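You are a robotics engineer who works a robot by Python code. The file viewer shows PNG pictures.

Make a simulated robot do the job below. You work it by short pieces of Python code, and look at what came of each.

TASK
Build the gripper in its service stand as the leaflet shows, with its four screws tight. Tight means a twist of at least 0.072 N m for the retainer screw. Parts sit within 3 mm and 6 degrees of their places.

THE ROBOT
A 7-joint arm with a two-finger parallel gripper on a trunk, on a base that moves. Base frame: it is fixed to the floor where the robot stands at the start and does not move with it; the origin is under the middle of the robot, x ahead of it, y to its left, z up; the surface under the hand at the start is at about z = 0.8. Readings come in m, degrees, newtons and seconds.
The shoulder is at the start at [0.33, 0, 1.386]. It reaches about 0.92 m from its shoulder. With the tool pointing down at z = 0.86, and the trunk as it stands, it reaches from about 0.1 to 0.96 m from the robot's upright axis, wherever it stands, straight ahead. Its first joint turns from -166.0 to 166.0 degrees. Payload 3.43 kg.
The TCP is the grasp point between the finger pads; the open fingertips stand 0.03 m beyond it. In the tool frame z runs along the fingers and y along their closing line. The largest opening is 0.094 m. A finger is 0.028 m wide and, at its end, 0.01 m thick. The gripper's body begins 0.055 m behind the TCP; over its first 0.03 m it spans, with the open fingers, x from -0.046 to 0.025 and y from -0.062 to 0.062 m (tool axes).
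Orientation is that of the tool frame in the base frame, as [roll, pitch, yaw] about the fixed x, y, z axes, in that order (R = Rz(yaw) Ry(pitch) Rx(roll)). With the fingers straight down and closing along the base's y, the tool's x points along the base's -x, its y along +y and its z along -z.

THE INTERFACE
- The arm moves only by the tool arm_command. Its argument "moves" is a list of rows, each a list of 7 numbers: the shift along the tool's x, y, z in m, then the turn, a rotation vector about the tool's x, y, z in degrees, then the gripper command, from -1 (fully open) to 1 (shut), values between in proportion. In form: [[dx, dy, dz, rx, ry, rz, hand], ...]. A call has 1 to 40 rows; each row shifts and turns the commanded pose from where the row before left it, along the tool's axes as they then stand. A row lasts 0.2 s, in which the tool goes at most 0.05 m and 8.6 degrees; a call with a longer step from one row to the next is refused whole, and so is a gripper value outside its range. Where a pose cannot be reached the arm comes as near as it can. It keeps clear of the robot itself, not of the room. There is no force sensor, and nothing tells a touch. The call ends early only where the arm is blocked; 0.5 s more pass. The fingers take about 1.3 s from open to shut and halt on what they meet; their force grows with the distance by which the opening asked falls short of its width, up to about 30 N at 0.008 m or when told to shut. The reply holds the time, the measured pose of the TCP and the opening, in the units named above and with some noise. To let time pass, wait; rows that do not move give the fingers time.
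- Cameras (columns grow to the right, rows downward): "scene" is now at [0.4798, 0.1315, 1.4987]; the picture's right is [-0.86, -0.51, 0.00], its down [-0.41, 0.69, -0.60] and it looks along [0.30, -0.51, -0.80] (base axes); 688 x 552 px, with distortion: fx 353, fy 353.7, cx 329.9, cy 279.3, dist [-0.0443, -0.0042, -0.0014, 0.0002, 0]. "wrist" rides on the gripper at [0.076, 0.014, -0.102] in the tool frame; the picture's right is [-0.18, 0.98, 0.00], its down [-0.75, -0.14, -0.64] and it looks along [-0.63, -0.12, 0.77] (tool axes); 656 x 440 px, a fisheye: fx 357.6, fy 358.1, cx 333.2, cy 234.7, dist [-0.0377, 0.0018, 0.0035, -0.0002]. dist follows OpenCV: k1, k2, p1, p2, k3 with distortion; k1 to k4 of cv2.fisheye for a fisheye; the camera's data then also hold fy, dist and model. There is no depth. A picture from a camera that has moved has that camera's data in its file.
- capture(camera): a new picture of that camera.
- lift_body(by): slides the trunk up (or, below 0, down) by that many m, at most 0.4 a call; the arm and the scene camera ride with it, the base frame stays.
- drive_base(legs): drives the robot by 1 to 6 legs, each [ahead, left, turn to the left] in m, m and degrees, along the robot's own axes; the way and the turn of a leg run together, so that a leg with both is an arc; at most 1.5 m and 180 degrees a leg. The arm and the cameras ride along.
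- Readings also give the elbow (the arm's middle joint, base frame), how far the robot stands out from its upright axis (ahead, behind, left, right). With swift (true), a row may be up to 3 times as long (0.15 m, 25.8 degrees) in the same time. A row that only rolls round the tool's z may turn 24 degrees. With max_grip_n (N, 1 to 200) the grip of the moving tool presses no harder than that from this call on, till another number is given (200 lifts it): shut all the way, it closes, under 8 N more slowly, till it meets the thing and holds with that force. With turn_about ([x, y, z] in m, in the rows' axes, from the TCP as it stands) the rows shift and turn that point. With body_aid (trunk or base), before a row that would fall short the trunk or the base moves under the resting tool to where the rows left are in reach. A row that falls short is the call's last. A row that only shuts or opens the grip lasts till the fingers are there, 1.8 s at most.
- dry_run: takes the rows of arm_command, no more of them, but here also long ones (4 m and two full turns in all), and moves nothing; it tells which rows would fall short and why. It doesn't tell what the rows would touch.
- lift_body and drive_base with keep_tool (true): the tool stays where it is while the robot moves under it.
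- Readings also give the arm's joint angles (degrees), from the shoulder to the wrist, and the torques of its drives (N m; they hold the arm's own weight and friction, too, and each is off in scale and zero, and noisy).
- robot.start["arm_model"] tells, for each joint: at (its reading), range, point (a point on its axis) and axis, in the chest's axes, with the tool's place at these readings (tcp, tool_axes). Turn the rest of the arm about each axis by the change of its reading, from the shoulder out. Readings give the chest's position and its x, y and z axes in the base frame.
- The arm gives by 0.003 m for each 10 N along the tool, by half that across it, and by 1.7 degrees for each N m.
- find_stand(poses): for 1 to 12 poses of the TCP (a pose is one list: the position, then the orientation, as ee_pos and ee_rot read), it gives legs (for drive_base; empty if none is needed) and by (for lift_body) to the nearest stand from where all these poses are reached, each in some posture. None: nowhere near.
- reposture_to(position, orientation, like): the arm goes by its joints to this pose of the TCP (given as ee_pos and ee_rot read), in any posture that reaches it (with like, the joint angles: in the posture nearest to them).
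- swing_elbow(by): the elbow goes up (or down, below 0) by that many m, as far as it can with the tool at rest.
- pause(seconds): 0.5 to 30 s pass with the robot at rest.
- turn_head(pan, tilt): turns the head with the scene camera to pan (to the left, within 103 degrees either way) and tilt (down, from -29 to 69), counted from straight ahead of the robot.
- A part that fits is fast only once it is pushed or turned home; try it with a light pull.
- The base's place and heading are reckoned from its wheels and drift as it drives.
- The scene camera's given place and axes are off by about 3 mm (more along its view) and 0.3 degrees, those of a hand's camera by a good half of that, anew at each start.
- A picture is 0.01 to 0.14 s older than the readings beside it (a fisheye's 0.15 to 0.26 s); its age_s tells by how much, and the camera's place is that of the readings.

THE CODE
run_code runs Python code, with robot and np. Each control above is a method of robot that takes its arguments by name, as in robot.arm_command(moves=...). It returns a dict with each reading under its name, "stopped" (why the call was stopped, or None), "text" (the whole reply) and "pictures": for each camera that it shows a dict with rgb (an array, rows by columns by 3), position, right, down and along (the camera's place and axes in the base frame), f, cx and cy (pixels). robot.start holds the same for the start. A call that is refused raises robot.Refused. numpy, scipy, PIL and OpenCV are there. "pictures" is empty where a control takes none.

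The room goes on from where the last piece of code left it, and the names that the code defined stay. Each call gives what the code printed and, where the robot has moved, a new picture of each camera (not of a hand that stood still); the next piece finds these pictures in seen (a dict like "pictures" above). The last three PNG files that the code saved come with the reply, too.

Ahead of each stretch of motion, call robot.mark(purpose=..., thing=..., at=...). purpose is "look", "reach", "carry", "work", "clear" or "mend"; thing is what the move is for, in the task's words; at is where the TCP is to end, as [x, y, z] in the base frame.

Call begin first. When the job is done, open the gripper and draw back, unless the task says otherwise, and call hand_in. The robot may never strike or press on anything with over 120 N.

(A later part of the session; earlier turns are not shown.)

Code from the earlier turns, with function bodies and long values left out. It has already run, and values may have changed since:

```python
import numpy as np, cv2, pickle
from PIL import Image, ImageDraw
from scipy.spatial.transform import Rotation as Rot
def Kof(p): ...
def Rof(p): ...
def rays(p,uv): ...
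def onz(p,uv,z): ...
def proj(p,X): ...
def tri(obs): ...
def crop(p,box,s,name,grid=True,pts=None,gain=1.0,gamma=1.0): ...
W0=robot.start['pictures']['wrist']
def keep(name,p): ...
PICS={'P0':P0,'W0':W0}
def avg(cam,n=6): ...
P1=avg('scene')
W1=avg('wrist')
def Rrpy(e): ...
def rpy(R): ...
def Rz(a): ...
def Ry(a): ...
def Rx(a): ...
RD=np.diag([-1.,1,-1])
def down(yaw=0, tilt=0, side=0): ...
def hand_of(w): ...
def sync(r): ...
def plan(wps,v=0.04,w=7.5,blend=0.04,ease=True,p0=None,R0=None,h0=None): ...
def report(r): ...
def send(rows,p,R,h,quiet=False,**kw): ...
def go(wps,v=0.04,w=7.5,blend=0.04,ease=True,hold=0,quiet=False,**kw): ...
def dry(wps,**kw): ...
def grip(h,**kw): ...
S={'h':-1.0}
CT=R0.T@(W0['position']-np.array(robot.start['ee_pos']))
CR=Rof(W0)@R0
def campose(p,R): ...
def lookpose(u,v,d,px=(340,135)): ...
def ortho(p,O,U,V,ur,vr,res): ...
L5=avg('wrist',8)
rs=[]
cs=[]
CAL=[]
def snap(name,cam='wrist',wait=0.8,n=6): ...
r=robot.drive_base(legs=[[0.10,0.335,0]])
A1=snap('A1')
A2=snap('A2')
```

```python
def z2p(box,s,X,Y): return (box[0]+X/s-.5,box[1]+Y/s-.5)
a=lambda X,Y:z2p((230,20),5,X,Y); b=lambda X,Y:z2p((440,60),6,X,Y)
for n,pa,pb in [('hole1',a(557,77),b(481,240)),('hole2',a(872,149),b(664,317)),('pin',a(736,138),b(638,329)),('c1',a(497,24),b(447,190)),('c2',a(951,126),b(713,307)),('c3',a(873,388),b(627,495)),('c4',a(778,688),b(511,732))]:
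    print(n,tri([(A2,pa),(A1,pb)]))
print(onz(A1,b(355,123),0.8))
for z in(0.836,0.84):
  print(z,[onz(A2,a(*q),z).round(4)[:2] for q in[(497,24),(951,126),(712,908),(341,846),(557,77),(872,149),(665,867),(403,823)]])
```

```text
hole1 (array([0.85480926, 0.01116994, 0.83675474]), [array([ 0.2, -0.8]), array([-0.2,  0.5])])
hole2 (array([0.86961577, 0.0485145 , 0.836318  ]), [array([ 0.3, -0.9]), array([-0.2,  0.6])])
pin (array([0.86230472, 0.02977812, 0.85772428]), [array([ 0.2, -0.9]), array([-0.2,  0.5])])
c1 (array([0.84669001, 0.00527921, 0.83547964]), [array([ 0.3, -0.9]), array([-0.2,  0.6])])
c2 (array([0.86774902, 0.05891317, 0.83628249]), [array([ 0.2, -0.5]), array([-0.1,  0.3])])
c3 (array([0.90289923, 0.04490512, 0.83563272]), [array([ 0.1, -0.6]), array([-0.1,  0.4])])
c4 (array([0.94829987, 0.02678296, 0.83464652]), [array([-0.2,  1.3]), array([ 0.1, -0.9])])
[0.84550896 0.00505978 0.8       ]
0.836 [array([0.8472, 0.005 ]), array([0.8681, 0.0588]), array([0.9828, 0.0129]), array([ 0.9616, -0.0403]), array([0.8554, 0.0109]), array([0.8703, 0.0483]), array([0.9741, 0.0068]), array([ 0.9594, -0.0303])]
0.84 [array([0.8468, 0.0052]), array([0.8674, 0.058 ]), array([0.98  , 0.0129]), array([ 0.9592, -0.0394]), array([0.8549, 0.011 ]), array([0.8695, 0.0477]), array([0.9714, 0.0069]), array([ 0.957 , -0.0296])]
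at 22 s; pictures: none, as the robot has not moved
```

```python
h3 = r'''
from scipy.optimize import least_squares
from scipy.ndimage import map_coordinates, gaussian_filter
class M:
    """wire model with solids for hiding; mm units"""
    def __init__(s): s.e=[];s.b=[];s.c=[]
    def seg(s,a,b,n=None,tag=''): s.e.append(('s',np.array(a,float),np.array(b,float),n,tag));return s
    def poly(s,pts,z,closed=True,n=None,tag=''):
        k=len(pts)
        for i in range(k if closed else k-1): s.seg((*pts[i],z),(*pts[(i+1)%k],z),n,tag)
        return s
    def rect(s,x0,x1,y0,y1,z,n=None,tag=''): return s.poly([(x0,y0),(x1,y0),(x1,y1),(x0,y1)],z,n=n,tag=tag)
    def solid(s,x0,x1,y0,y1,z0,z1): s.b.append((np.array([min(x0,x1),min(y0,y1),z0],float),np.array([max(x0,x1),max(y0,y1),z1],float)));return s
    def box(s,x0,x1,y0,y1,z0,z1,bottom=True,vert=True,top=True,tag=''):
        if top: s.rect(x0,x1,y0,y1,z1,tag=tag)
        if bottom: s.rect(x0,x1,y0,y1,z0,tag=tag+'b')
        if vert:
            for x in(x0,x1):
                for y in(y0,y1): s.seg((x,y,z0),(x,y,z1),tag=tag+'v')
        return s.solid(x0,x1,y0,y1,z0,z1)
    def circ(s,x,y,z,r,n=14,tag=''): s.e.append(('c',np.array([x,y,z],float),r,n,tag));return s
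    def cyl(s,x,y,r,z0,z1,n=6,top=False,bot=False,sil=True,tag=''):
        if sil: s.e.append(('y',np.array([x,y,z0],float),(r,z1-z0),n,tag))
        s.c.append((x,y,r,z0,z1))
        if top: s.circ(x,y,z1,r,tag=tag)
        if bot: s.circ(x,y,z0,r,tag=tag+'b')
        return s
    def samples(s,cam,counts=None,step=2.0):
        P=[];T=[];cn=[];tg=[]
        for i,e in enumerate(s.e):
            if e[0]=='s':
                L=np.linalg.norm(e[2]-e[1]);n=counts[i] if counts else (e[3] or int(np.clip(L/step,2,24)))
                t=(np.arange(n)+.5)/n;t=.5+(t-.5)*.9
                P.append(e[1]+t[:,None]*(e[2]-e[1]));T.append(np.tile((e[2]-e[1])/max(L,1e-9),(n,1)))
            elif e[0]=='c':
                n=e[3];a=np.arange(n)*2*np.pi/n
                P.append(e[1]+e[2]*np.c_[np.cos(a),np.sin(a),0*a]);T.append(np.c_[-np.sin(a),np.cos(a),0*a])
            else:
                n=e[3];r,h=e[2];d=cam[:2]-e[1][:2];D=np.linalg.norm(d);a0=np.arctan2(d[1],d[0]);da=np.arccos(min(r/D,1))
                t=(np.arange(n)+.5)/n
                for sg in(-1,1):
                    a=a0+sg*da;P.append(e[1]+np.c_[r*np.cos(a)+0*t,r*np.sin(a)+0*t,h*t]);T.append(np.tile([0,0,1.],(n,1)))
            cn.append(n);tg+=[e[4]]*(n*2 if e[0]=='y' else n)
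        return np.vstack(P),np.vstack(T),cn,np.array(tg)
    def visible(s,P,cam,eps=.25):
        v=np.ones(len(P),bool);d=cam-P;d=np.where(abs(d)<1e-9,1e-9,d)
        for lo,hi in s.b:
            t0=(lo+eps-P)/d;t1=(hi-eps-P)/d
            tn=np.minimum(t0,t1).max(1);tf=np.maximum(t0,t1).min(1)
            v&=~((tf>np.maximum(tn,0))&(tn<1))
        for x,y,r,z0,z1 in s.c:
            o=P[:,:2]-[x,y];A=(d[:,:2]**2).sum(1);B=(o*d[:,:2]).sum(1);C=(o**2).sum(1)-(r-eps)**2
            disc=B*B-A*C;ok=disc>0;sq=np.sqrt(np.maximum(disc,0))
            ta=(-B-sq)/A;tb=(-B+sq)/A;za=(z0+eps-P[:,2])/d[:,2];zb=(z1-eps-P[:,2])/d[:,2]
            tn=np.maximum(ta,np.minimum(za,zb));tf=np.minimum(tb,np.maximum(za,zb))
            v&=~(ok&(tf>np.maximum(tn,0))&(tn<1))
        return v
def poseof(q):
    return np.array([q['x'],q['y'],q['z']]),Rz(q['yaw'])@Ry(q.get('ry',0))@Rx(q.get('rx',0))
def handsolids(w):
    m=M();w=w*500
    for sg in(-1,1):
        m.solid(-15,15,sg*(w-.3),sg*(w+11.5),-60,31);m.solid(-15,15,sg*(w-.3),sg*(w+19),-60,8)
    m.solid(-48,27,-66,66,-120,-51);return m
def toolof(p):
    R=(CR.T@Rof(p)).T;return p['position']-R@CT,R
def prep(p):
    if '_g' not in p:
        a=np.sqrt(p['rgb'].astype(np.float32)/255)*255
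        p['_g']=np.stack([gaussian_filter(a[...,k],0.6) for k in range(3)],0)
    return p['_g']
def view(build,q,p,counts=None):
    t,R=poseof(q);m=build(q);cam=R.T@(p['position']*1000-t)
    P,T,cn,tg=m.samples(cam,counts)
    return m,cam,P,T,cn,tg,(P@R.T+t)/1000,T@R.T
def visof(m,cam,P,W,p,uv,occ=None):
    v=m.visible(P,cam);H,Wd=p['rgb'].shape[:2]
    v&=(uv[:,0]>3)&(uv[:,0]<Wd-4)&(uv[:,1]>3)&(uv[:,1]<H-4)
    if p['model']=='fisheye' and 'width' in p:
        pt,Rt=toolof(p);v&=handsolids(p['width']).visible((W-pt)@Rt*1000,CT*1000,eps=0)
    for poly in p.get('mask',[]):
        v&=np.array([cv2.pointPolygonTest(np.array(poly,np.float32),(float(a),float(b)),False)<0 for a,b in uv])
    if occ:
        for b2,q2 in occ:
            t,R=poseof(q2);v&=b2(q2).visible((W*1000-t)@R,R.T@(p['position']*1000-t))
    return v
def fit(build,q,pics,free,rng=(5,3,2,1.5),thr=2.0,skip=(),occ=None,prior=None,verbose=True):
    q=dict(q)
    for rg in rng:
        obs=[]
        for p in pics:
            m,cam,P,T,cn,tg,W,TW=view(build,q,p)
            uv=proj(p,W);tv=proj(p,W+TW*1e-4)-uv;ln=np.linalg.norm(tv,axis=1);tv/=ln[:,None]+1e-12;nv=np.c_[-tv[:,1],tv[:,0]]
            v=visof(m,cam,P,W,p,uv,occ)&~np.isin(tg,list(skip)+list(p.get('skip',[])))
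            ss=np.arange(-rg-.75,rg+.76,.25);g=prep(p);prof=0
            for o in(-.7,0,.7):
                xy=uv[:,None]+ss[None,:,None]*nv[:,None]+o*tv[:,None]
                prof=prof+np.stack([map_coordinates(g[k],[xy[...,1],xy[...,0]],order=1,mode='nearest') for k in range(3)],-1)/3
            prof=(prof/255)**2*255;sc=1/np.sqrt(np.maximum(prof.mean((1,2)),12)/128)
            gr=np.sqrt(((prof[:,4:]-prof[:,:-4])**2).mean(-1))*sc[:,None];s2=ss[2:-2]
            pk=(gr[:,1:-1]>=gr[:,2:])&(gr[:,1:-1]>gr[:,:-2])
            scv=np.where(pk,np.sqrt(gr[:,1:-1])*np.exp(-.5*(s2[1:-1]/(rg*.9))**2),0)
            k=scv.argmax(1)+1;i=np.arange(len(k));g0=gr[i,k];v&=(scv.max(1)>0)&(g0>thr)
            wn=np.clip(k[:,None]+np.arange(-3,4),0,gr.shape[1]-1);ww=np.maximum(gr[i[:,None],wn]-.6*g0[:,None],0)
            off=(ww*s2[wn]).sum(1)/(ww.sum(1)+1e-9)
            obs.append((p,cn,v,uv+off[:,None]*nv,nv,np.minimum(g0/12,1)**.5))
        def res(x,parts=False):
            qq=dict(q);qq.update(zip(free,x));out=[]
            for p,cn,v,tgt,nv,wt in obs:
                W=view(build,qq,p,cn)[6][v]
                out.append(((proj(p,W)-tgt[v])*nv[v]).sum(1)*wt[v] if v.any() else np.zeros(0))
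            if parts: return out
            if prior: out.append(np.array([(qq[k]-a)/b for k,(a,b) in prior.items()]))
            out.append((np.array(x)-np.array([q[k] for k in free]))*.05)
            return np.concatenate(out)
        sol=least_squares(res,[q[k] for k in free],loss='cauchy',f_scale=max(.35,rg*.2),diff_step=None,x_scale=1.0)
        q.update(zip(free,[float(a) for a in sol.x]))
    if verbose:
        sd=np.sqrt(np.diag(np.linalg.pinv(sol.jac.T@sol.jac)))*.6
        print(' '.join(f'{k}={q[k]:.2f}({s:.2f})' for k,s in zip(free,sd)),'| n,mad',[(len(o),round(float(np.median(abs(o))),2) if len(o) else 0) for o in res(sol.x,True)])
    return q
def show(items,p,name=None,s=None,pad=14,gamma=0.7,box=None,size=760,occ=True,gain=1.0,hide=True):
    if not isinstance(items,list): items=[items]
    U=[]
    for j,(build,q) in enumerate(items):
        m,cam,P,T,cn,tg,W,TW=view(build,q,p);uv=proj(p,W)
        v=visof(m,cam,P,W,p,uv,[it for i,it in enumerate(items) if i!=j] if occ else None) if hide else np.ones(len(uv),bool)
        U.append(uv[v])
    A=np.vstack(U)
    if box is None: box=(A[:,0].min()-pad,A[:,1].min()-pad,A[:,0].max()+pad,A[:,1].max()+pad)
    H,Wd=p['rgb'].shape[:2];box=(max(int(box[0]),0),max(int(box[1]),0),min(int(box[2]),Wd),min(int(box[3]),H))
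    s=s or min(12,size/max(box[2]-box[0],box[3]-box[1]))
    I=crop(p,box,s,None,gamma=gamma,gain=gain);D=ImageDraw.Draw(I)
    for uv,col in zip(U,[(0,255,0),(255,0,255),(255,128,0),(0,200,255)]*3):
        for u,v in uv:
            X=(u-box[0]+.5)*s;Y=(v-box[1]+.5)*s;D.ellipse([X-1.2,Y-1.2,X+1.2,Y+1.2],fill=col)
    if name: I.save(name)
    return I
def tile(Is,name):
    W=sum(i.width for i in Is)+6*(len(Is)-1);H=max(i.height for i in Is);o=Image.new('RGB',(W,H));x=0
    for i in Is: o.paste(i,(x,0));x+=i.width+6
    o.save(name)
def keep(name,p):
    PICS[name]=p;pickle.dump({k:v for k,v in p.items() if k!='_g'},open(f'pic_{name}.pkl','wb'))
'''
open('h3.py','w').write(h3);exec(h3)
CT=np.array([0.076,0.0162,-0.102]);U_,_,V_=np.linalg.svd(np.mean([c[1] for c in CAL],0));CR=U_@V_
def housing(q):
    m=M();L=q['L']/2;W=q['W']/2;H=q['H'];w=q['win']/2;f=q['fl']
    for sg in(-1,1):
        m.poly([(sg*w,-W),(sg*L,-W),(sg*L,W),(sg*w,W)],H,closed=False)
        m.seg((sg*w,-q['s0'],H),(sg*w,q['s0'],H),tag='win')
        m.solid(sg*w,sg*L,-W,W,0,H)
        for s2 in(-1,1):
            m.circ(sg*q['hx'],s2*q['hy'],H,q['hr'],tag='hole')
            m.seg((sg*L,s2*W,0),(sg*L,s2*W,H),tag='v')
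            m.seg((sg*w,s2*W,f),(sg*w,s2*W,H),tag='v')
        m.seg((-w,sg*W,f),(w,sg*W,f),tag='fl')
        m.cyl(sg*q['px'],0,q['pr'],H+3,H+q['ph']-2,tag='pin')
    m.rect(-L,L,-W,W,0,tag='b');m.solid(-L,L,-W,W,0,f)
    return m
qh=dict(x=914.9,y=9.1,z=800,yaw=-21.7,L=123.5,W=57.5,H=36,win=47,fl=14,s0=20,hx=56,hy=20,hr=2.4,px=56,pr=2,ph=22)
g=np.array([0.9149,0.0091,0])+Rz(-21.7)@[-0.036,0,0]
robot.mark(purpose='reach',thing='housing',at=[g[0],g[1],0.846])
go([([g[0],g[1],0.895],down(-21.7))])
A3=snap('A3')
qh=fit(housing,qh,[A1,A2,A3],['x','y','z','yaw','L','W','H','win','fl','hx','hy','hr','px','pr'])
tile([show((housing,qh),p) for p in(A2,A3)],'a.png')
```

```text
t 23.2 pos [0.8818, 0.022, 0.8938] rot [-180.0, -0.1, 158.5] w 0.0942 err mm [ 0.3 -0.4 -1.2] deg [0.04 0.09 0.2 ] stop None
   q [-73.2, 68.9, 106.7, 54.5, -81.4, -64.8, 36.2] tq [0.05, 22.14, -7.91, 2.39, -0.75, 0.0, 0.06]
A3 ee [0.8818, 0.022, 0.894] [-179.9, 0.1, 158.6] w 0.0942 err [ 0.3 -0.4 -1. ] [-0.13 -0.06  0.3 ] CT [  77.2   15.3 -102.7]
x=913.94(0.12) y=8.31(0.05) z=797.91(0.33) yaw=-21.62(0.05) L=124.62(0.18) W=55.75(0.07) H=38.44(0.33) win=47.81(0.19) fl=14.56(0.43) hx=56.32(0.15) hy=19.11(0.14) hr=2.50(0.10) px=57.65(0.26) pr=1.35(0.15) | n,mad [(260, 0.23), (355, 0.29), (228, 0.23)]
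at 24 s; pictures: scene, wrist, a.png
```

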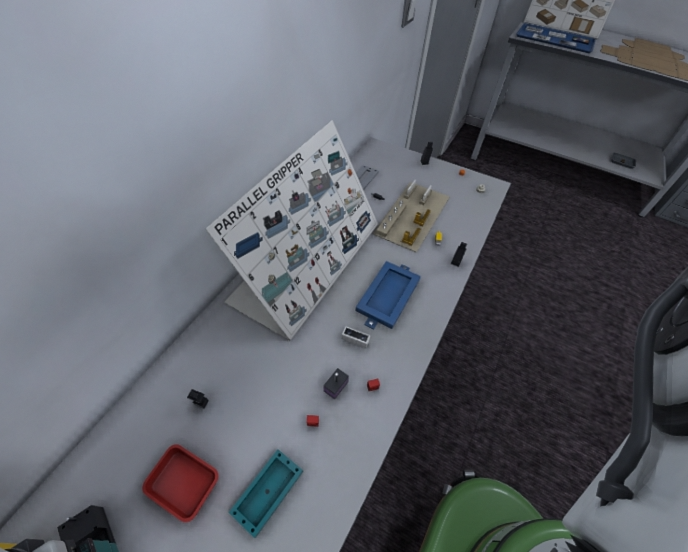

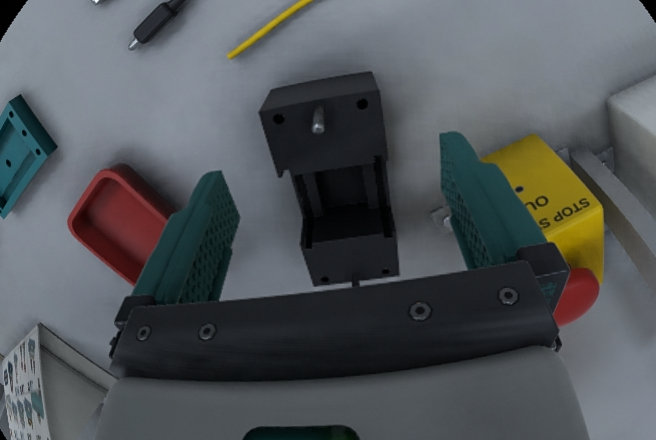

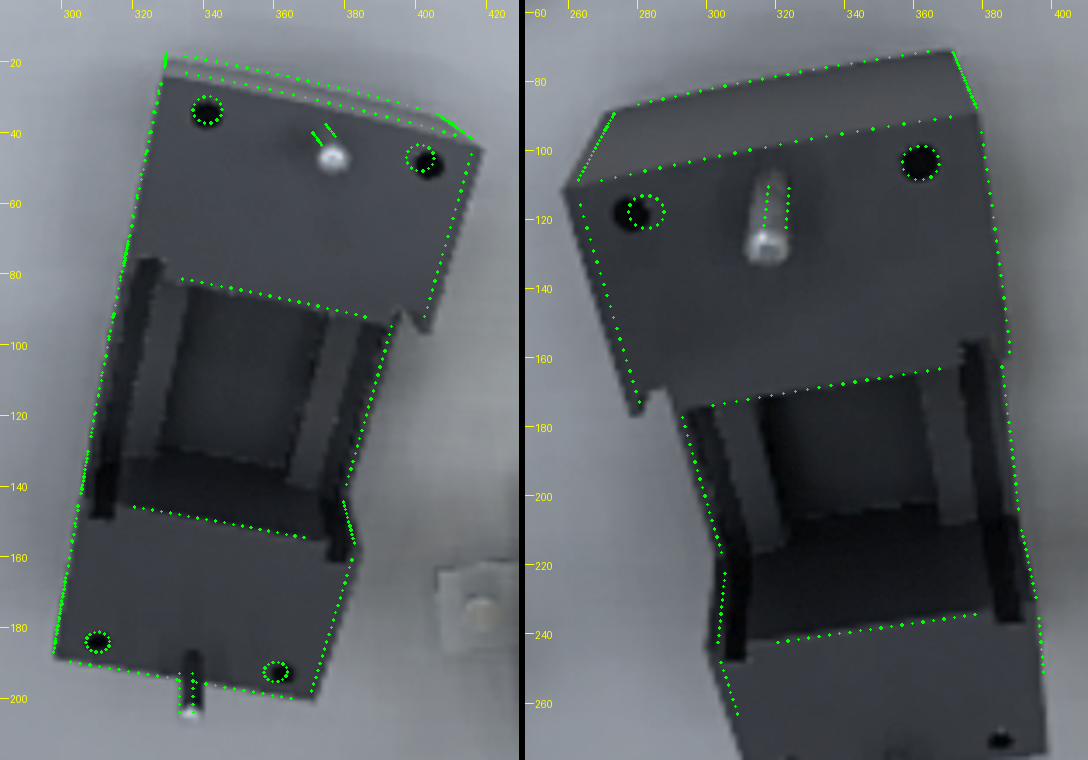

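```python
AM=robot.start['arm_model']
def fk(qd,chest,axes):
    T=np.eye(4)
    for a,pt,ax,q_ in zip(AM['at'],AM['point'],AM['axis'],qd):
        R=Rot.from_rotvec(np.radians(q_-a)*np.array(ax)/np.linalg.norm(ax)).as_matrix();Mx=np.eye(4);Mx[:3,:3]=R;Mx[:3,3]=np.array(pt)-R@pt;T=T@Mx
    p=T[:3,:3]@AM['tcp']+T[:3,3];R=T[:3,:3]@np.array(AM['tool_axes']).T
    A=np.array(axes).T
    return np.array(chest)+A@p,A@R
for c in CAL: print((c[0]*1000).round(1),np.degrees(Rot.from_matrix(c[1].T@CR).as_rotvec()).round(2))
r=S['last'];print(r['text'])
print(fk(r['joint angles'],r['chest position'],r['chest axes'])[0],toolof(A3)[0],A3['ee_pos'],A3['cmd_p'])
def eepic(p):
    q=dict(p);q['position']=p['ee_pos']+p['ee_R']@CT;q['right'],q['down'],q['along']=CR@p['ee_R'].T;return q
qh.update(L=123.5,W=57.5,H=36,hx=56,hy=20,hr=2.5,px=56,pr=2,z=800,win=47,fl=13)
for p in(A1,A2,A3):
    q1=dict(qh,x=914.9,y=9.1)
    for pp in(p,eepic(p)): q1=fit(housing,q1,[pp],['x','y','z','yaw'],rng=(8,5,3,2,1.5),skip=['pin'])
```

```text
[  75.8   16.2 -101.6] [-0.08 -0.02  0.03]
[  75.3   16.4 -102.2] [ 0.05 -0.04 -0.03]
[  77.    16.6 -102.7] [0.04 0.06 0.01]
[  77.2   15.3 -102.7] [-0.05  0.17  0.19]
time: 24.0
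ee_pos: [0.8818, 0.022, 0.894]
ee_rot: [-179.9, 0.1, 158.6]
width: 0.0942
joint angles: [-73.2, 68.9, 106.7, 54.6, -81.4, -64.8, 36.0]
joint torques: [-0.19, 21.75, -8.21, 1.77, -0.83, -0.06, 0.11]
elbow: [0.5897, -0.0262, 1.2454]
trunk travel left (down, up): [-0.584, 0.026]
robot x, y, heading: [0.1327, -0.3513, 1.0]
stands out: [0.805, 0.45, 0.469, 0.337]
chest position: [0.4611, -0.3437, 1.3868]
chest axes: [[0.9999, 0.0162, -0.0002], [-0.0162, 0.9999, -0.0001], [0.0002, 0.0001, 1.0]]
head pan, tilt: [-59.5, 53.3]
[0.88158343 0.02164521 0.89296045] [0.87996713 0.02163876 0.89442525] [0.8818 0.022  0.894 ] [0.88145123 0.02241088 0.895     ]
x=912.80(0.39) y=8.02(0.50) z=802.73(0.89) yaw=-21.65(0.19) | n,mad [(225, 0.21)]
x=911.93(0.39) y=7.97(0.50) z=802.66(0.89) yaw=-21.68(0.19) | n,mad [(225, 0.22)]
x=914.54(0.08) y=8.98(0.04) z=800.84(0.22) yaw=-21.61(0.06) | n,mad [(398, 0.22)]
x=915.80(0.08) y=8.78(0.04) z=800.31(0.22) yaw=-21.61(0.06) | n,mad [(398, 0.21)]
x=912.77(0.08) y=7.70(0.06) z=801.03(0.19) yaw=-21.69(0.07) | n,mad [(266, 0.23)]
x=914.75(0.08) y=8.07(0.06) z=800.72(0.19) yaw=-21.50(0.07) | n,mad [(266, 0.22)]
at 24 s; pictures: none, as the robot has not moved
```

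```python
tile([crop(A2,(170,150,260,310),6,None,gamma=0.8),crop(A3,(420,115,510,275),6,None,gamma=0.8)],'a.png')
TP=dict(A3);TP['position']=CT.copy();TP['right'],TP['down'],TP['along']=CR
for y in(-.0471,.0471):
    for x in(.014,-.014): print(x,y,proj(TP,[x,y,0.03]).round(1),proj(TP,[x,y,0.0]).round(1))
```

```text
0.014 -0.0471 [216.9 167.6] [196.1 207.8]
-0.014 -0.0471 [237.3 217.6] [223.  261.7]
0.014 0.0471 [435.8 130.4] [457.  165.9]
-0.014 0.0471 [437.8 187. ] [455.5 229.2]
at 24 s; pictures: a.png
```

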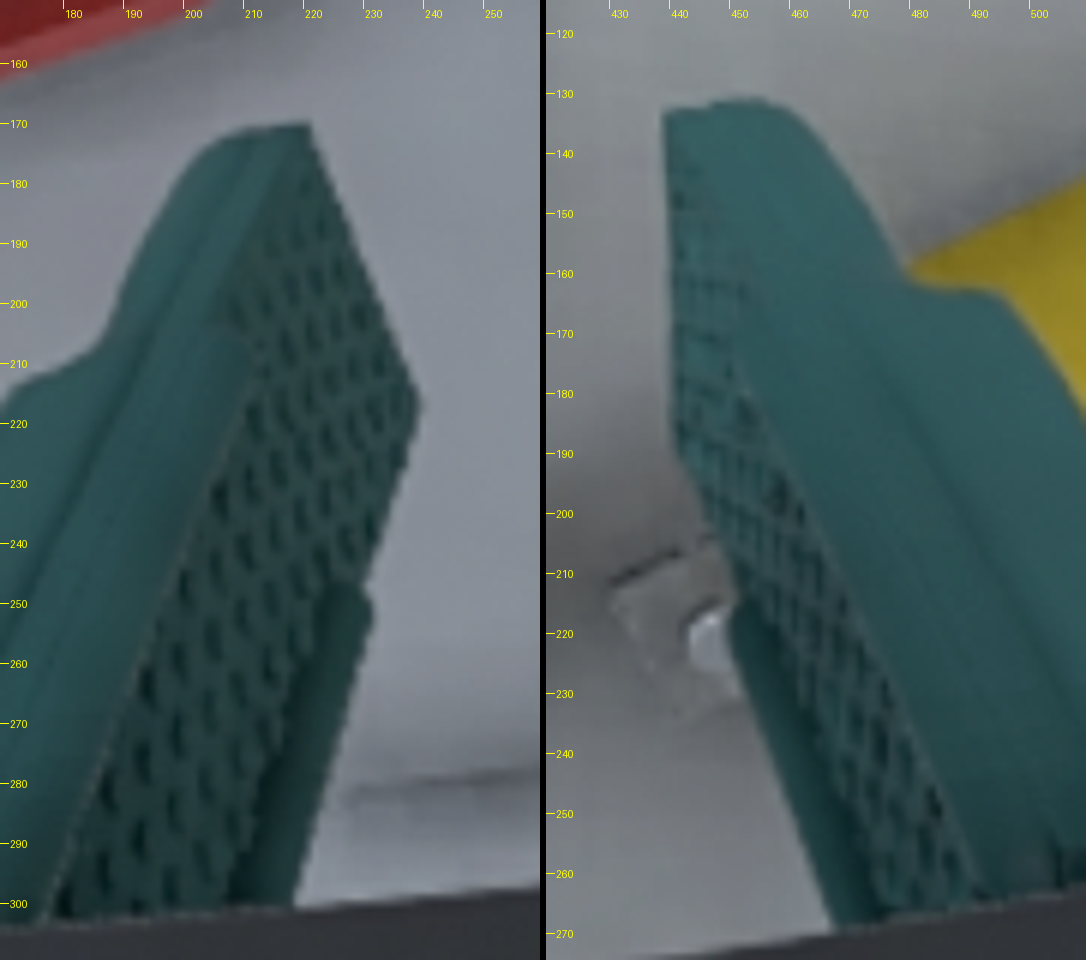

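```python
uvs=np.array([(221.0,170.0),(239.8,217),(438.8,132.9),(440.8,189.5)])
def f_(x):
    T=dict(TP);T['position']=x[:3]/1000
    return (proj(T,np.array([[x[3],-47.1,30],[-x[3],-47.1,30],[x[3],47.1,30],[-x[3],47.1,30]])/1000)-uvs).ravel()
s_=least_squares(f_,[76,16,-102,14]);print(s_.x.round(2),s_.fun.round(2))
h4=r'''
def fuse(p,name):
    if 'raw' not in p: p['raw']=(np.array(p['position']),Rof(p))
    Rc=(CR.T@p['raw'][1]).T;pc=p['raw'][0]-Rc@CT0
    R=Rot.from_matrix([Rc,p['ee_R']]).mean().as_matrix();t=(pc+p['ee_pos'])/2
    p['position']=t+R@CT;p['right'],p['down'],p['along']=CR@R.T;p['name']=name;p['dis']=(pc-p['ee_pos'])*1000
    return p
def snap(name,cam='wrist',wait=0.8,n=6):
    r=robot.pause(seconds=wait) if wait else S['last']
    S['last']=r
    p=avg(cam,n);p['ee_pos']=np.array(r['ee_pos']);p['ee_R']=Rrpy(r['ee_rot']);p['q']=r['joint angles'];p['base']=r['robot x, y, heading']
    p['cmd_p']=S['p'].copy();p['cmd_R']=S['R'].copy();p['name']=name
    if cam=='wrist':
        p['width']=r['width'];p['fk']=fk(r['joint angles'],r['chest position'],r['chest axes'])
        CAL.append((p['ee_R'].T@(p['position']-p['ee_pos']),Rof(p)@p['ee_R']));fuse(p,name);t,R=toolof(p)
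        print(name,'tool',(t*1000).round(1),rpy(R).round(2),'w',r['width'],'| -cmd',((t-S['p'])*1000).round(1),np.degrees(Rot.from_matrix(R@S['R'].T).as_rotvec()).round(2),'cam-ee',p['dis'].round(1),'fk-tool',((p['fk'][0]-t)*1000).round(1))
    keep(name,p)
    return p
def view(build,q,p,counts=None):
    t,R=poseof(q);nm=p.get('name','')
    t=t+np.array([q.get(nm+'_x',0),q.get(nm+'_y',0),q.get(nm+'_z',0)])
    m=build(q);cam=R.T@(p['position']*1000-t)
    P,T,cn,tg=m.samples(cam,counts)
    return m,cam,P,T,cn,tg,(P@R.T+t)/1000,T@R.T
def bafit(build,q,pics,free,sd=0.6,prior=None,**kw):
    q=dict(q);pr=dict(prior or {});fr=list(free)
    for p in pics:
        for a in'xyz':
            k=p['name']+'_'+a;q.setdefault(k,0.);pr[k]=(0,sd/.6);fr.append(k)
    return fit(build,q,pics,fr,prior=pr,**kw)
def at(q,p):
    q2={k:v for k,v in q.items() if k[-2:] not in('_x','_y','_z')}
    for a in'xyz': q2[a]=q[a]+q.get(p['name']+'_'+a,0)
    return q2
def intool(q,p):
    t,R=poseof(at(q,p));pt,Rt=toolof(p)
    return Rt.T@(t-pt*1000),Rt.T@R
def fromtool(q,tR,p):
    pt,Rt=toolof(p);t=pt*1000+Rt@tR[0];e=Rot.from_matrix(Rt@tR[1]).as_euler('xyz',degrees=True)
    q2={k:v for k,v in q.items() if k[-2:] not in('_x','_y','_z')}
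    q2.update(x=t[0],y=t[1],z=t[2],rx=e[0],ry=e[1],yaw=e[2]);return q2
'''
open('h4.py','w').write(h4);exec(h4)
CT0=np.array([0.076,0.0160,-0.1021]);CT=s_.x[:3]/1000
for n in('A1','A2','A3'): fuse(PICS[n],n)
qh.update(x=914,y=8.5,z=800.5)
qh=bafit(housing,qh,[A1,A2,A3],['x','y','z','yaw','L','W','H','win','fl','hx','hy','hr','px','pr'])
tile([show((housing,qh),p) for p in(A2,A3)],'a.png');print(intool(qh,A3))
```

```text
[  77.14   14.91 -102.07   13.67] [-0.37 -0.2   0.59  1.4   0.08  0.3  -0.25 -1.46]
x=912.56(0.93) y=7.67(0.61) z=797.84(1.42) yaw=-21.61(0.04) L=123.90(0.77) W=57.85(0.36) H=38.27(0.39) win=47.33(0.32) fl=11.45(0.40) hx=55.94(0.35) hy=20.09(0.15) hr=2.61(0.06) px=56.85(0.44) pr=2.18(0.11) A1_x=-0.42(0.83) A1_y=0.07(0.63) A1_z=0.91(1.00) A2_x=1.82(0.72) A2_y=0.07(0.62) A2_z=-0.25(0.68) A3_x=0.12(0.71) A3_y=-0.75(0.87) A3_z=0.05(0.56) | n,mad [(259, 0.17), (428, 0.17), (287, 0.13)]
(array([-35.01327923,  -2.19076295,  96.28618434]), array([[-9.99998027e-01, -1.96483365e-03, -2.92164499e-04],
       [-1.96445633e-03,  9.99997243e-01, -1.28620149e-03],
       [ 2.94690866e-04, -1.28562501e-03, -9.99999130e-01]]))
at 24 s; pictures: a.png
```

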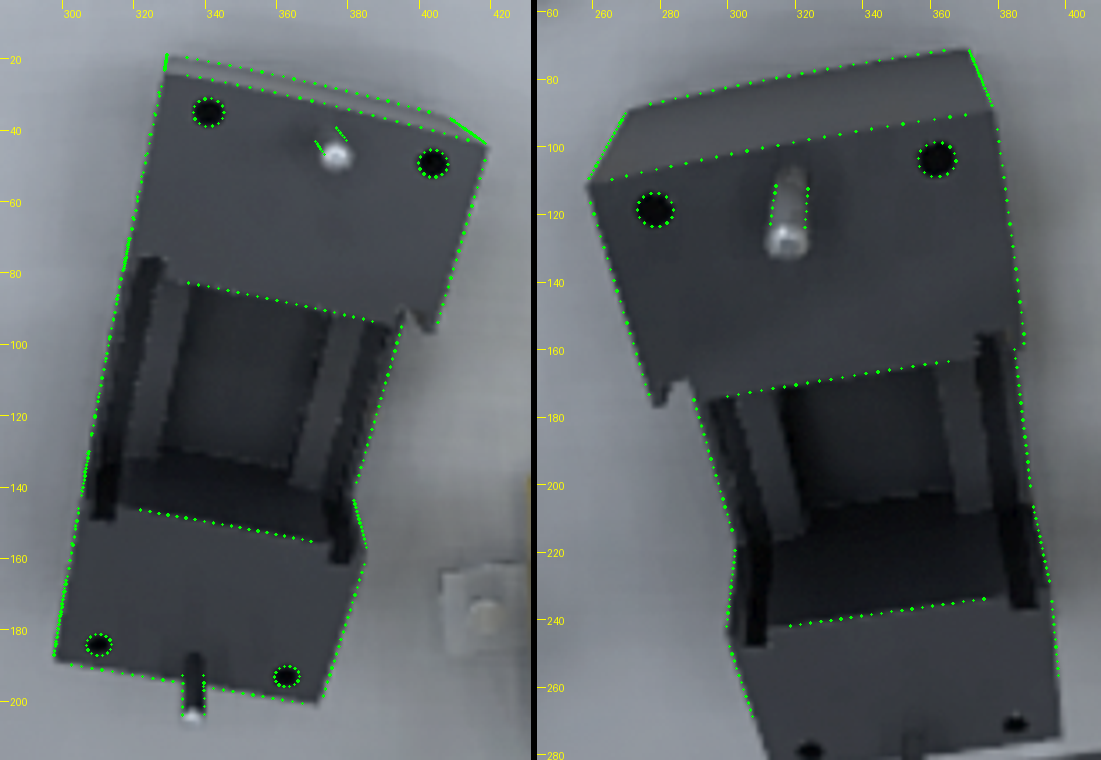

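```python
def rel(d,rz=0):  # shift in tool axes (mm)
    return S['p']+S['R']@(np.array(d,float)/1000)
qh.update(L=124,W=58,H=38,hx=56,hy=20)
tgt=rel([0,-2.2,48])
robot.mark(purpose='reach',thing='housing',at=tgt.tolist())
go([(rel([0,-2.2,15]),None,hand_of(0.085)),(tgt,None,hand_of(0.074))],v=0.025)
grip(1.0)
A4=snap('A4',wait=0.5)
q4=fit(housing,fromtool(qh,(np.array([-35,0,48.3]),RD),A4),[A4],['x','y','z','yaw','rx','ry'],rng=(6,4,2,1.5));print(intool(q4,A4)[0])
robot.mark(purpose='carry',thing='housing',at=[0.735,-0.67,0.93])
go([(S['p']+[-0.01,0,0.09],None)],v=0.03)
A5=snap('A5',wait=0.5)
q5=fit(housing,fromtool(qh,intool(q4,A4),A5),[A5],['x','y','z','yaw','rx','ry'],rng=(6,4,2,1.5));t_,R_=intool(q5,A5);print(t_,np.degrees(Rot.from_matrix(R_@RD).as_rotvec()))
tile([show((housing,q4),A4),show((housing,q5),A5)],'a.png')
```

```text
t 25.0 pos [0.8813, 0.0201, 0.8458] rot [-179.9, 0.1, 158.6] w 0.0741 err mm [ 0.7 -0.3 -1.2] deg [-0.13 -0.06  0.3 ] stop None
   q [-69.7, 64.3, 107.1, 45.7, -81.8, -60.5, 40.5] tq [-0.31, 22.0, -6.89, 2.15, -0.78, -0.08, 0.03]
t 26.8 pos [0.8812, 0.0215, 0.8467] rot [-179.8, 0.0, 158.6] w 0.0574 err mm [ 0.6  1.1 -0.3] deg [-0.19  0.07  0.3 ] stop None
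   q [-69.6, 64.3, 107.0, 45.3, -81.8, -60.7, 40.6] tq [-0.14, 22.36, -7.52, 1.6, -0.97, -0.02, 0.07]
A4 tool [880.7  21.4 846.1] [-1.7986e+02 -8.0000e-02  1.5854e+02] w 0.0574 | -cmd [ 0.1  1.  -0.9] [-0.1   0.13  0.24] cam-ee [-0.9 -0.2 -1.2] fk-tool [0.1 0.2 0.1]
x=913.06(0.10) y=8.19(0.09) z=797.22(0.24) yaw=-21.62(0.10) rx=0.05(0.19) ry=0.26(0.15) | n,mad [(180, 0.22)]
[-34.9784585   -0.35145598  48.8260984 ]
t 29.3 pos [0.8716, 0.0211, 0.9369] rot [-179.7, -0.2, 158.6] w 0.0574 err mm [ 1.   0.7 -0.1] deg [-0.21  0.3   0.3 ] stop None
   q [-77.1, 73.6, 107.2, 63.6, -82.2, -67.9, 31.9] tq [0.39, 21.86, -9.76, 1.53, -1.0, 0.08, 0.12]
A5 tool [871.1  21.1 937.7] [-1.7977e+02 -1.5000e-01  1.5851e+02] w 0.0574 | -cmd [0.4 0.7 0.7] [-0.16  0.22  0.21] cam-ee [-1.2  0.1  1.6] fk-tool [-0.3 -1.6 -0.1]
x=903.32(0.10) y=7.78(0.09) z=888.90(0.23) yaw=-21.65(0.09) rx=-0.07(0.16) ry=0.22(0.14) | n,mad [(180, 0.19)]
[-34.99407457  -0.35016888  48.70099852] [-0.16686654  0.07321139  0.16302347]
at 30 s; pictures: scene, wrist, a.png
```

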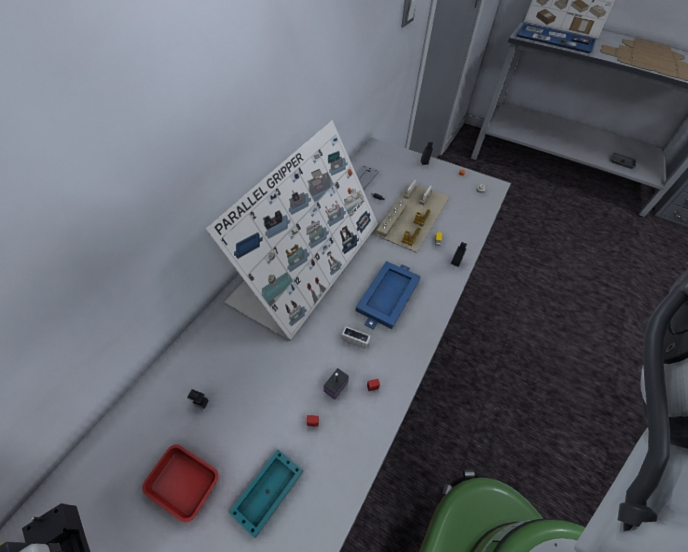

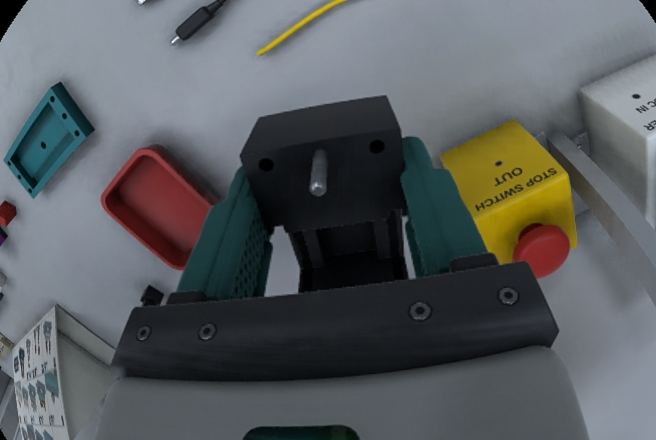

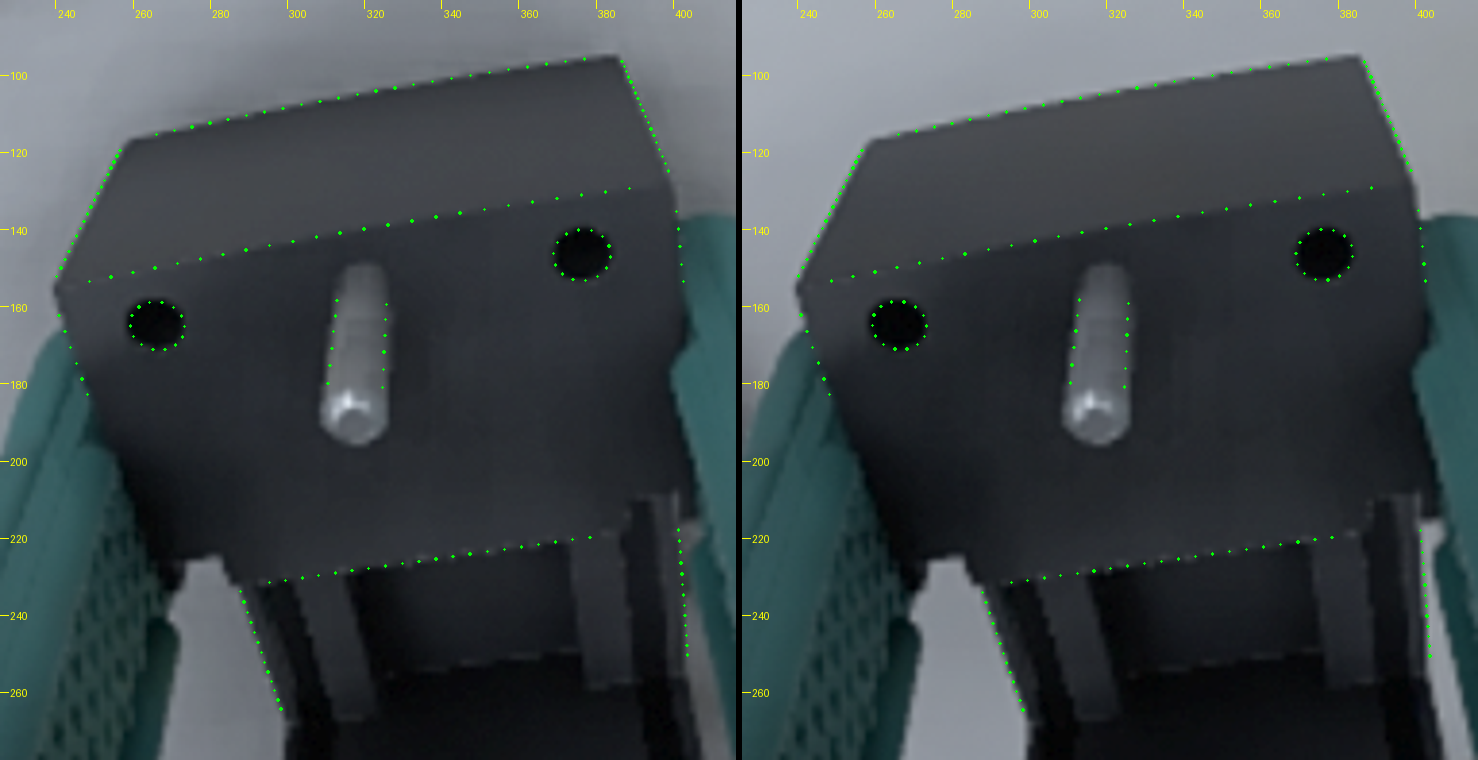

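```python
print(tri([(P1,z2p((130,160),4,583,750)),(W1,(655-1168/2.4+.5,319-477/2.4+.5))]))
pts={'o1':((583,750),(1168,477)),'o2':((727,838),(1222,615)),'o3':((541,1112),(903,713)),'o4':((385,1008),(866,551)),'i1':((588,791),(1151,513)),'i2':((681,846),(1189,622)),'i3':((532,1064),(940,700)),'i4':((432,996),(909,579)),'b1':((667,782),(1210,555)),'b2':((446,1093),(856,657))}
for k,(a_,b_) in pts.items():
    X,e=tri([(P1,z2p((130,160),4,*a_)),(W1,(655-b_[0]/2.4+.5,319-b_[1]/2.4+.5))]);print(k,(X*1000).round(1),e,(onz(P1,z2p((130,160),4,*a_),0.816)*1000).round(1))
def stand(q):
    m=M();L=q['L']/2;W=q['W']/2;H=q['H'];l=q['l']/2;w=q['w']/2;f=H-q['d']
    m.rect(-L,L,-W,W,H,tag='o');m.rect(-L,L,-W,W,0,tag='b');m.rect(-l,l,-w,w,H,tag='i');m.rect(-l,l,-w,w,f,tag='f')
    for sg in(-1,1):
        m.solid(sg*l,sg*L,-W,W,0,H);m.solid(-L,L,sg*w,sg*W,0,H)
        m.poly([(sg*L,-q['tw']/2),(sg*(L+q['tl']),-q['tw']/2),(sg*(L+q['tl']),q['tw']/2),(sg*L,q['tw']/2)],q['th'],closed=False,tag='tab')
        m.solid(sg*L,sg*(L+q['tl']),-q['tw']/2,q['tw']/2,0,q['th'])
    m.solid(-L,L,-W,W,0,f)
    return m
S2=snap('S2','scene',wait=0)
```

```text
(array([ 0.78052635, -0.77179675,  0.81650846]), [array([0., 0.]), array([-0. ,  0.1])])
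o1 [ 780.5 -771.8  816.5] [array([0., 0.]), array([-0. ,  0.1])] [ 780.8 -772.   816. ]
o2 [ 699.2 -781.2  796.7] [array([-1. , -2.9]), array([ 2.1, -4.8])] [ 689.  -770.6  816. ]
o3 [ 707.4 -623.7  751.1] [array([ 0.4, -1.2]), array([ 1.7, -0.9])] [ 689.6 -615.3  816. ]
o4 [ 779.7 -614.   821.6] [array([ 0.1, -0.6]), array([ 0.7, -0.6])] [ 781.4 -613.7  816. ]
i1 [ 764.1 -753.9  819. ] [array([-0.1, -0.2]), array([ 0.1, -0.4])] [ 764.7 -754.5  816. ]
i2 [ 705.3 -753.4  821.3] [array([-0. , -0.1]), array([ 0.1, -0.2])] [ 706.6 -754.8  816. ]
i3 [ 705.2 -630.5  820.3] [array([ 0.1, -0.6]), array([ 0.9, -0.6])] [ 706.  -630.1  816. ]
i4 [ 761.3 -628.8  829. ] [array([ 0. , -0.2]), array([ 0.3, -0.3])] [ 765.9 -629.9  816. ]
b1 [ 734.7 -782.3  810.6] [array([-0.1, -0.2]), array([ 0.2, -0.4])] [ 732.5 -780.1  816. ]
b2 [ 734.1 -600.6  810.4] [array([ 0.3, -0.8]), array([ 1.2, -0.6])] [ 731.9 -598.8  816. ]
at 30 s; pictures: none, as the robot has not moved
```

```python
qs=dict(x=735,y=-692,z=799,yaw=-90,L=157,W=91,H=19,l=125.5,w=59.5,d=8,tw=24,tl=22,th=5)
qs1=fit(stand,qs,[P1,W1],['x','y','yaw','L','W','H','l','w','d','tw','tl','th'],rng=(5,3,2,1.5))
qs2=fit(stand,qs1,[S2],['x','y','yaw'],rng=(7,5,3,2,1.5))
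tile([show((stand,qs1),W1,size=600),show((stand,qs2),S2,size=600)],'a.png')
HIN=intool(q5,A5)
def toolfor(tR,xyz,R):  # tool pose (m) that puts the held part at xyz (mm), R
    Rt=R@tR[1].T;return (np.array(xyz,float)-Rt@tR[0])/1000,Rt
pt,Rt=toolfor(HIN,[qs2['x'],qs2['y'],qs2['z']+qs2['H']+60],Rz(qs2['yaw']));print(pt,rpy(Rt))
robot.mark(purpose='carry',thing='housing',at=(pt-[0,0,0.068]).tolist())
go([([0.76,-0.35,0.96],down(-60)),(pt,Rt)],blend=0.15,v=0.045)
A6=snap('A6')
```

```text
x=734.70(0.12) y=-693.04(0.19) yaw=-89.77(0.07) L=156.32(0.35) W=93.01(0.27) H=21.01(0.60) l=124.33(0.23) w=59.93(0.21) d=0.56(0.39) tw=24.56(0.32) tl=22.50(0.23) th=5.75(0.71) | n,mad [(365, 0.26), (389, 0.17)]
x=737.65(0.22) y=-687.54(0.30) yaw=-89.67(0.17) | n,mad [(385, 0.33)]
[ 0.73784564 -0.65248378  0.92866456] [-1.79833029e+02  7.29737995e-02  9.04897305e+01]
t 33.7 pos [0.7381, -0.6519, 0.9295] rot [-180.0, 0.0, 90.5] w 0.0574 err mm [0.3 0.6 0.8] deg [ 0.07 -0.17  0.01] stop None
   q [-8.5, 59.3, 101.1, 95.7, -58.2, -83.5, -1.6] tq [-0.57, 15.8, -9.76, 5.49, -1.14, -0.07, 0.05]
A6 tool [ 738.  -650.8  930.1] [-1.7999e+02  5.0000e-02  9.0580e+01] w 0.0574 | -cmd [0.1 1.7 1.5] [ 0.02 -0.16  0.09] cam-ee [-0.5  1.2  1. ] fk-tool [ 0.2 -2.8 -0. ]
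at 35 s; pictures: scene, wrist, a.png
```

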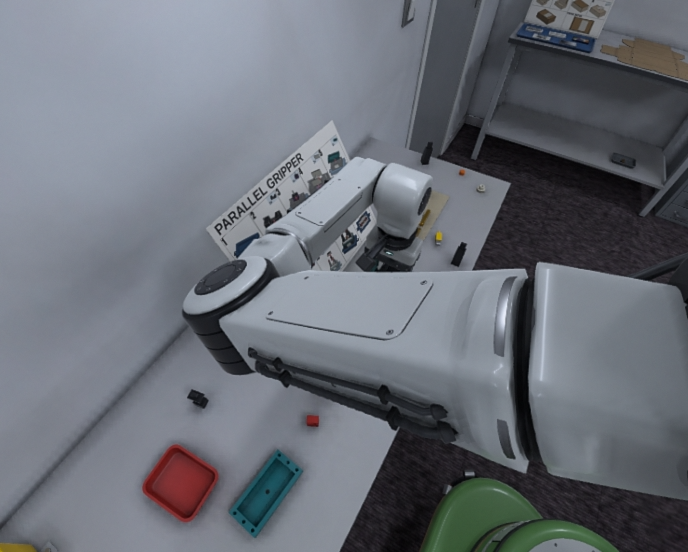

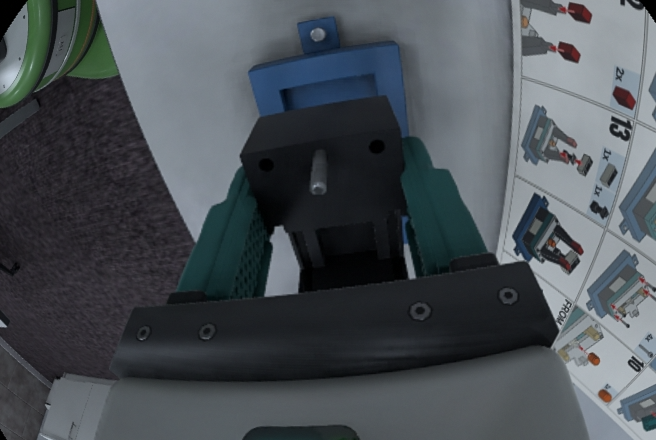

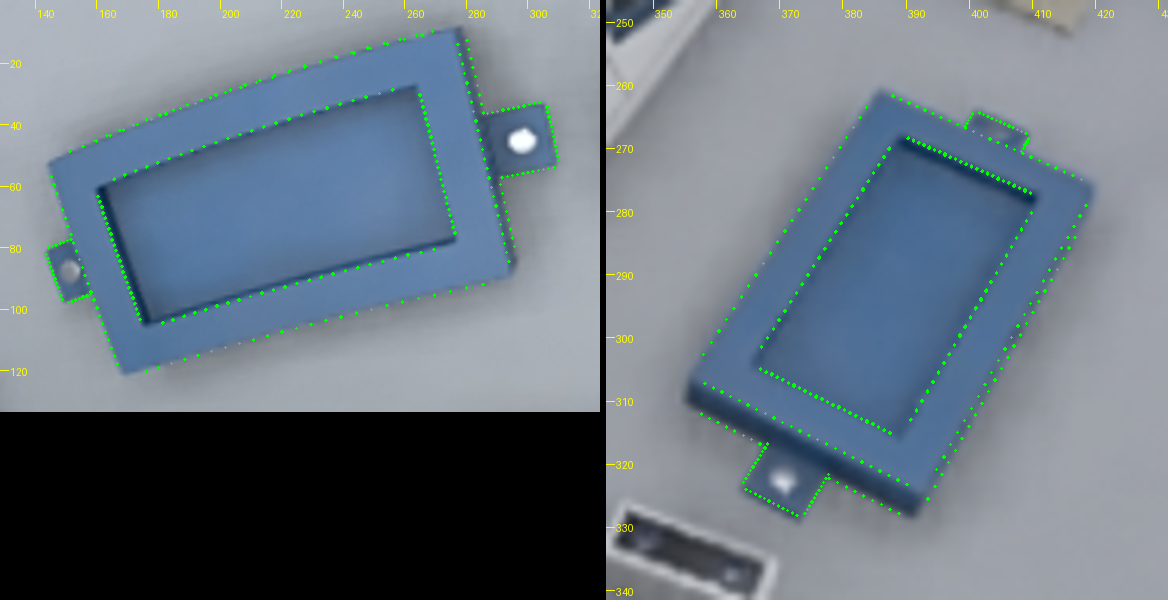

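```python
q6=fit(housing,fromtool(qh,HIN,A6),[A6],['x','y','z','yaw','rx','ry'],rng=(4,2,1.5));print(intool(q6,A6)[0])
qs3=dict(qs2,d=9)
qs3=fit(stand,qs3,[A6],['x','y','yaw'],rng=(9,6,3),occ=[(housing,q6)],skip=['f','b'])
qs3=fit(stand,qs3,[A6],['x','y','z','yaw'],rng=(3,2,1.5),occ=[(housing,q6)],skip=['f','b'])
show([(stand,qs3),(housing,q6)],A6,'a.png',box=(235,5,425,150),s=7)
```

```text
x=737.91(0.08) y=-685.92(0.10) z=881.27(0.22) yaw=-89.59(0.09) rx=0.17(0.16) ry=-0.09(0.15) | n,mad [(176, 0.21)]
[-35.05869646  -0.39345093  48.87784426]
x=738.31(0.26) y=-691.31(0.06) yaw=-89.62(0.17) | n,mad [(101, 0.32)]
x=738.42(0.24) y=-691.79(0.15) z=796.60(0.64) yaw=-89.52(0.17) | n,mad [(100, 0.19)]
at 35 s; pictures: a.png
```

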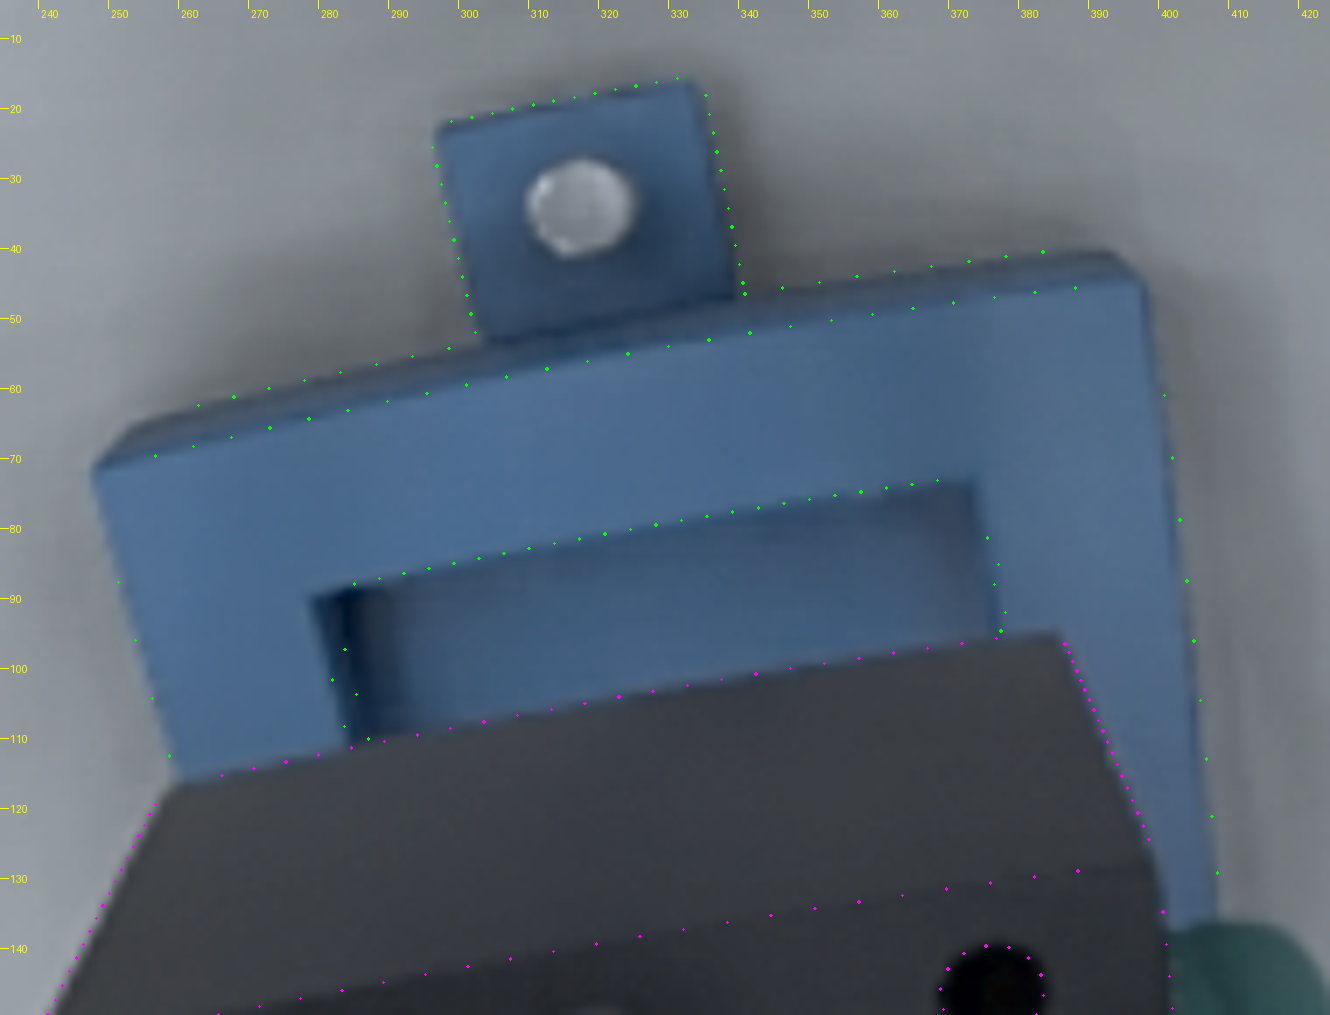

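```python
def moveheld(qheld,p,xyz,R=None):
    # command pose that takes the held part from qheld (as seen in p) to xyz,R
    t,Rh=poseof(at(qheld,p));dR=np.eye(3) if R is None else R@Rh.T
    pt,Rt=toolof(p);pn=np.array(xyz)/1000+dR@(pt-t/1000)
    return p['cmd_p']+(pn-pt),dR@p['cmd_R']
pt,Rt=moveheld(q6,A6,[738.4,-692.3,817.6+8],Rz(-89.57))
go([(pt,Rt)],v=0.025)
A7=snap('A7')
q7=fit(housing,fromtool(qh,intool(q6,A6),A7),[A7],['x','y','z','yaw','rx','ry'],rng=(4,2,1.5))
qs4=dict(qs3,l=126,L=158,y=-692.6)
qs4=bafit(stand,qs4,[A6,A7],['x','y','z','yaw','W','w','L','H'],rng=(4,2,1.5),occ=[(housing,q7)],skip=['f','tab'])
show([(stand,qs4),(housing,q7)],A7,'a.png',box=(205,45,455,215),s=5.5)
print(at(qs4,A7))
```

```text
t 35.7 pos [0.741, -0.6594, 0.8726] rot [-180.0, 0.0, 90.6] w 0.0574 err mm [ 2.5 -0.5 -0.4] deg [-0.01 -0.34  0.09] stop None
   q [-6.4, 55.3, 103.4, 87.4, -55.1, -77.6, 1.3] tq [-0.32, 15.09, -8.68, 6.17, -0.97, 0.06, 0.04]
A7 tool [ 739.4 -658.8  873.2] [-179.97   -0.     90.56] w 0.0574 | -cmd [1.  0.1 0.2] [-0.01 -0.31  0.05] cam-ee [-2.9  1.2  0.4] fk-tool [ 0.3 -0.3  0.6]
x=739.45(0.10) y=-693.80(0.13) z=824.55(0.26) yaw=-89.76(0.12) rx=0.35(0.20) ry=-0.01(0.18) | n,mad [(170, 0.22)]
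x=738.34(0.48) y=-693.35(0.75) z=795.06(1.42) yaw=-89.56(0.09) W=93.93(0.58) w=60.33(12.00) L=158.54(0.31) H=20.31(0.60) A6_x=-0.07(0.47) A6_y=0.11(0.69) A6_z=0.09(0.66) A7_x=0.07(0.47) A7_y=-1.14(0.71) A7_z=-1.35(0.94) | n,mad [(89, 0.14), (80, 0.13)]
{'x': 738.4100601659139, 'y': -694.4935924160656, 'z': 793.7176297923608, 'yaw': -89.55868089400825, 'L': 158.5442400626255, 'W': 93.93088111887847, 'H': 20.311525682356002, 'l': 126, 'w': 60.32641748366878, 'd': 9, 'tw': 24.561374688436125, 'tl': 22.502016452964934, 'th': 5.748897259375204}
at 36 s; pictures: scene, wrist, a.png
```

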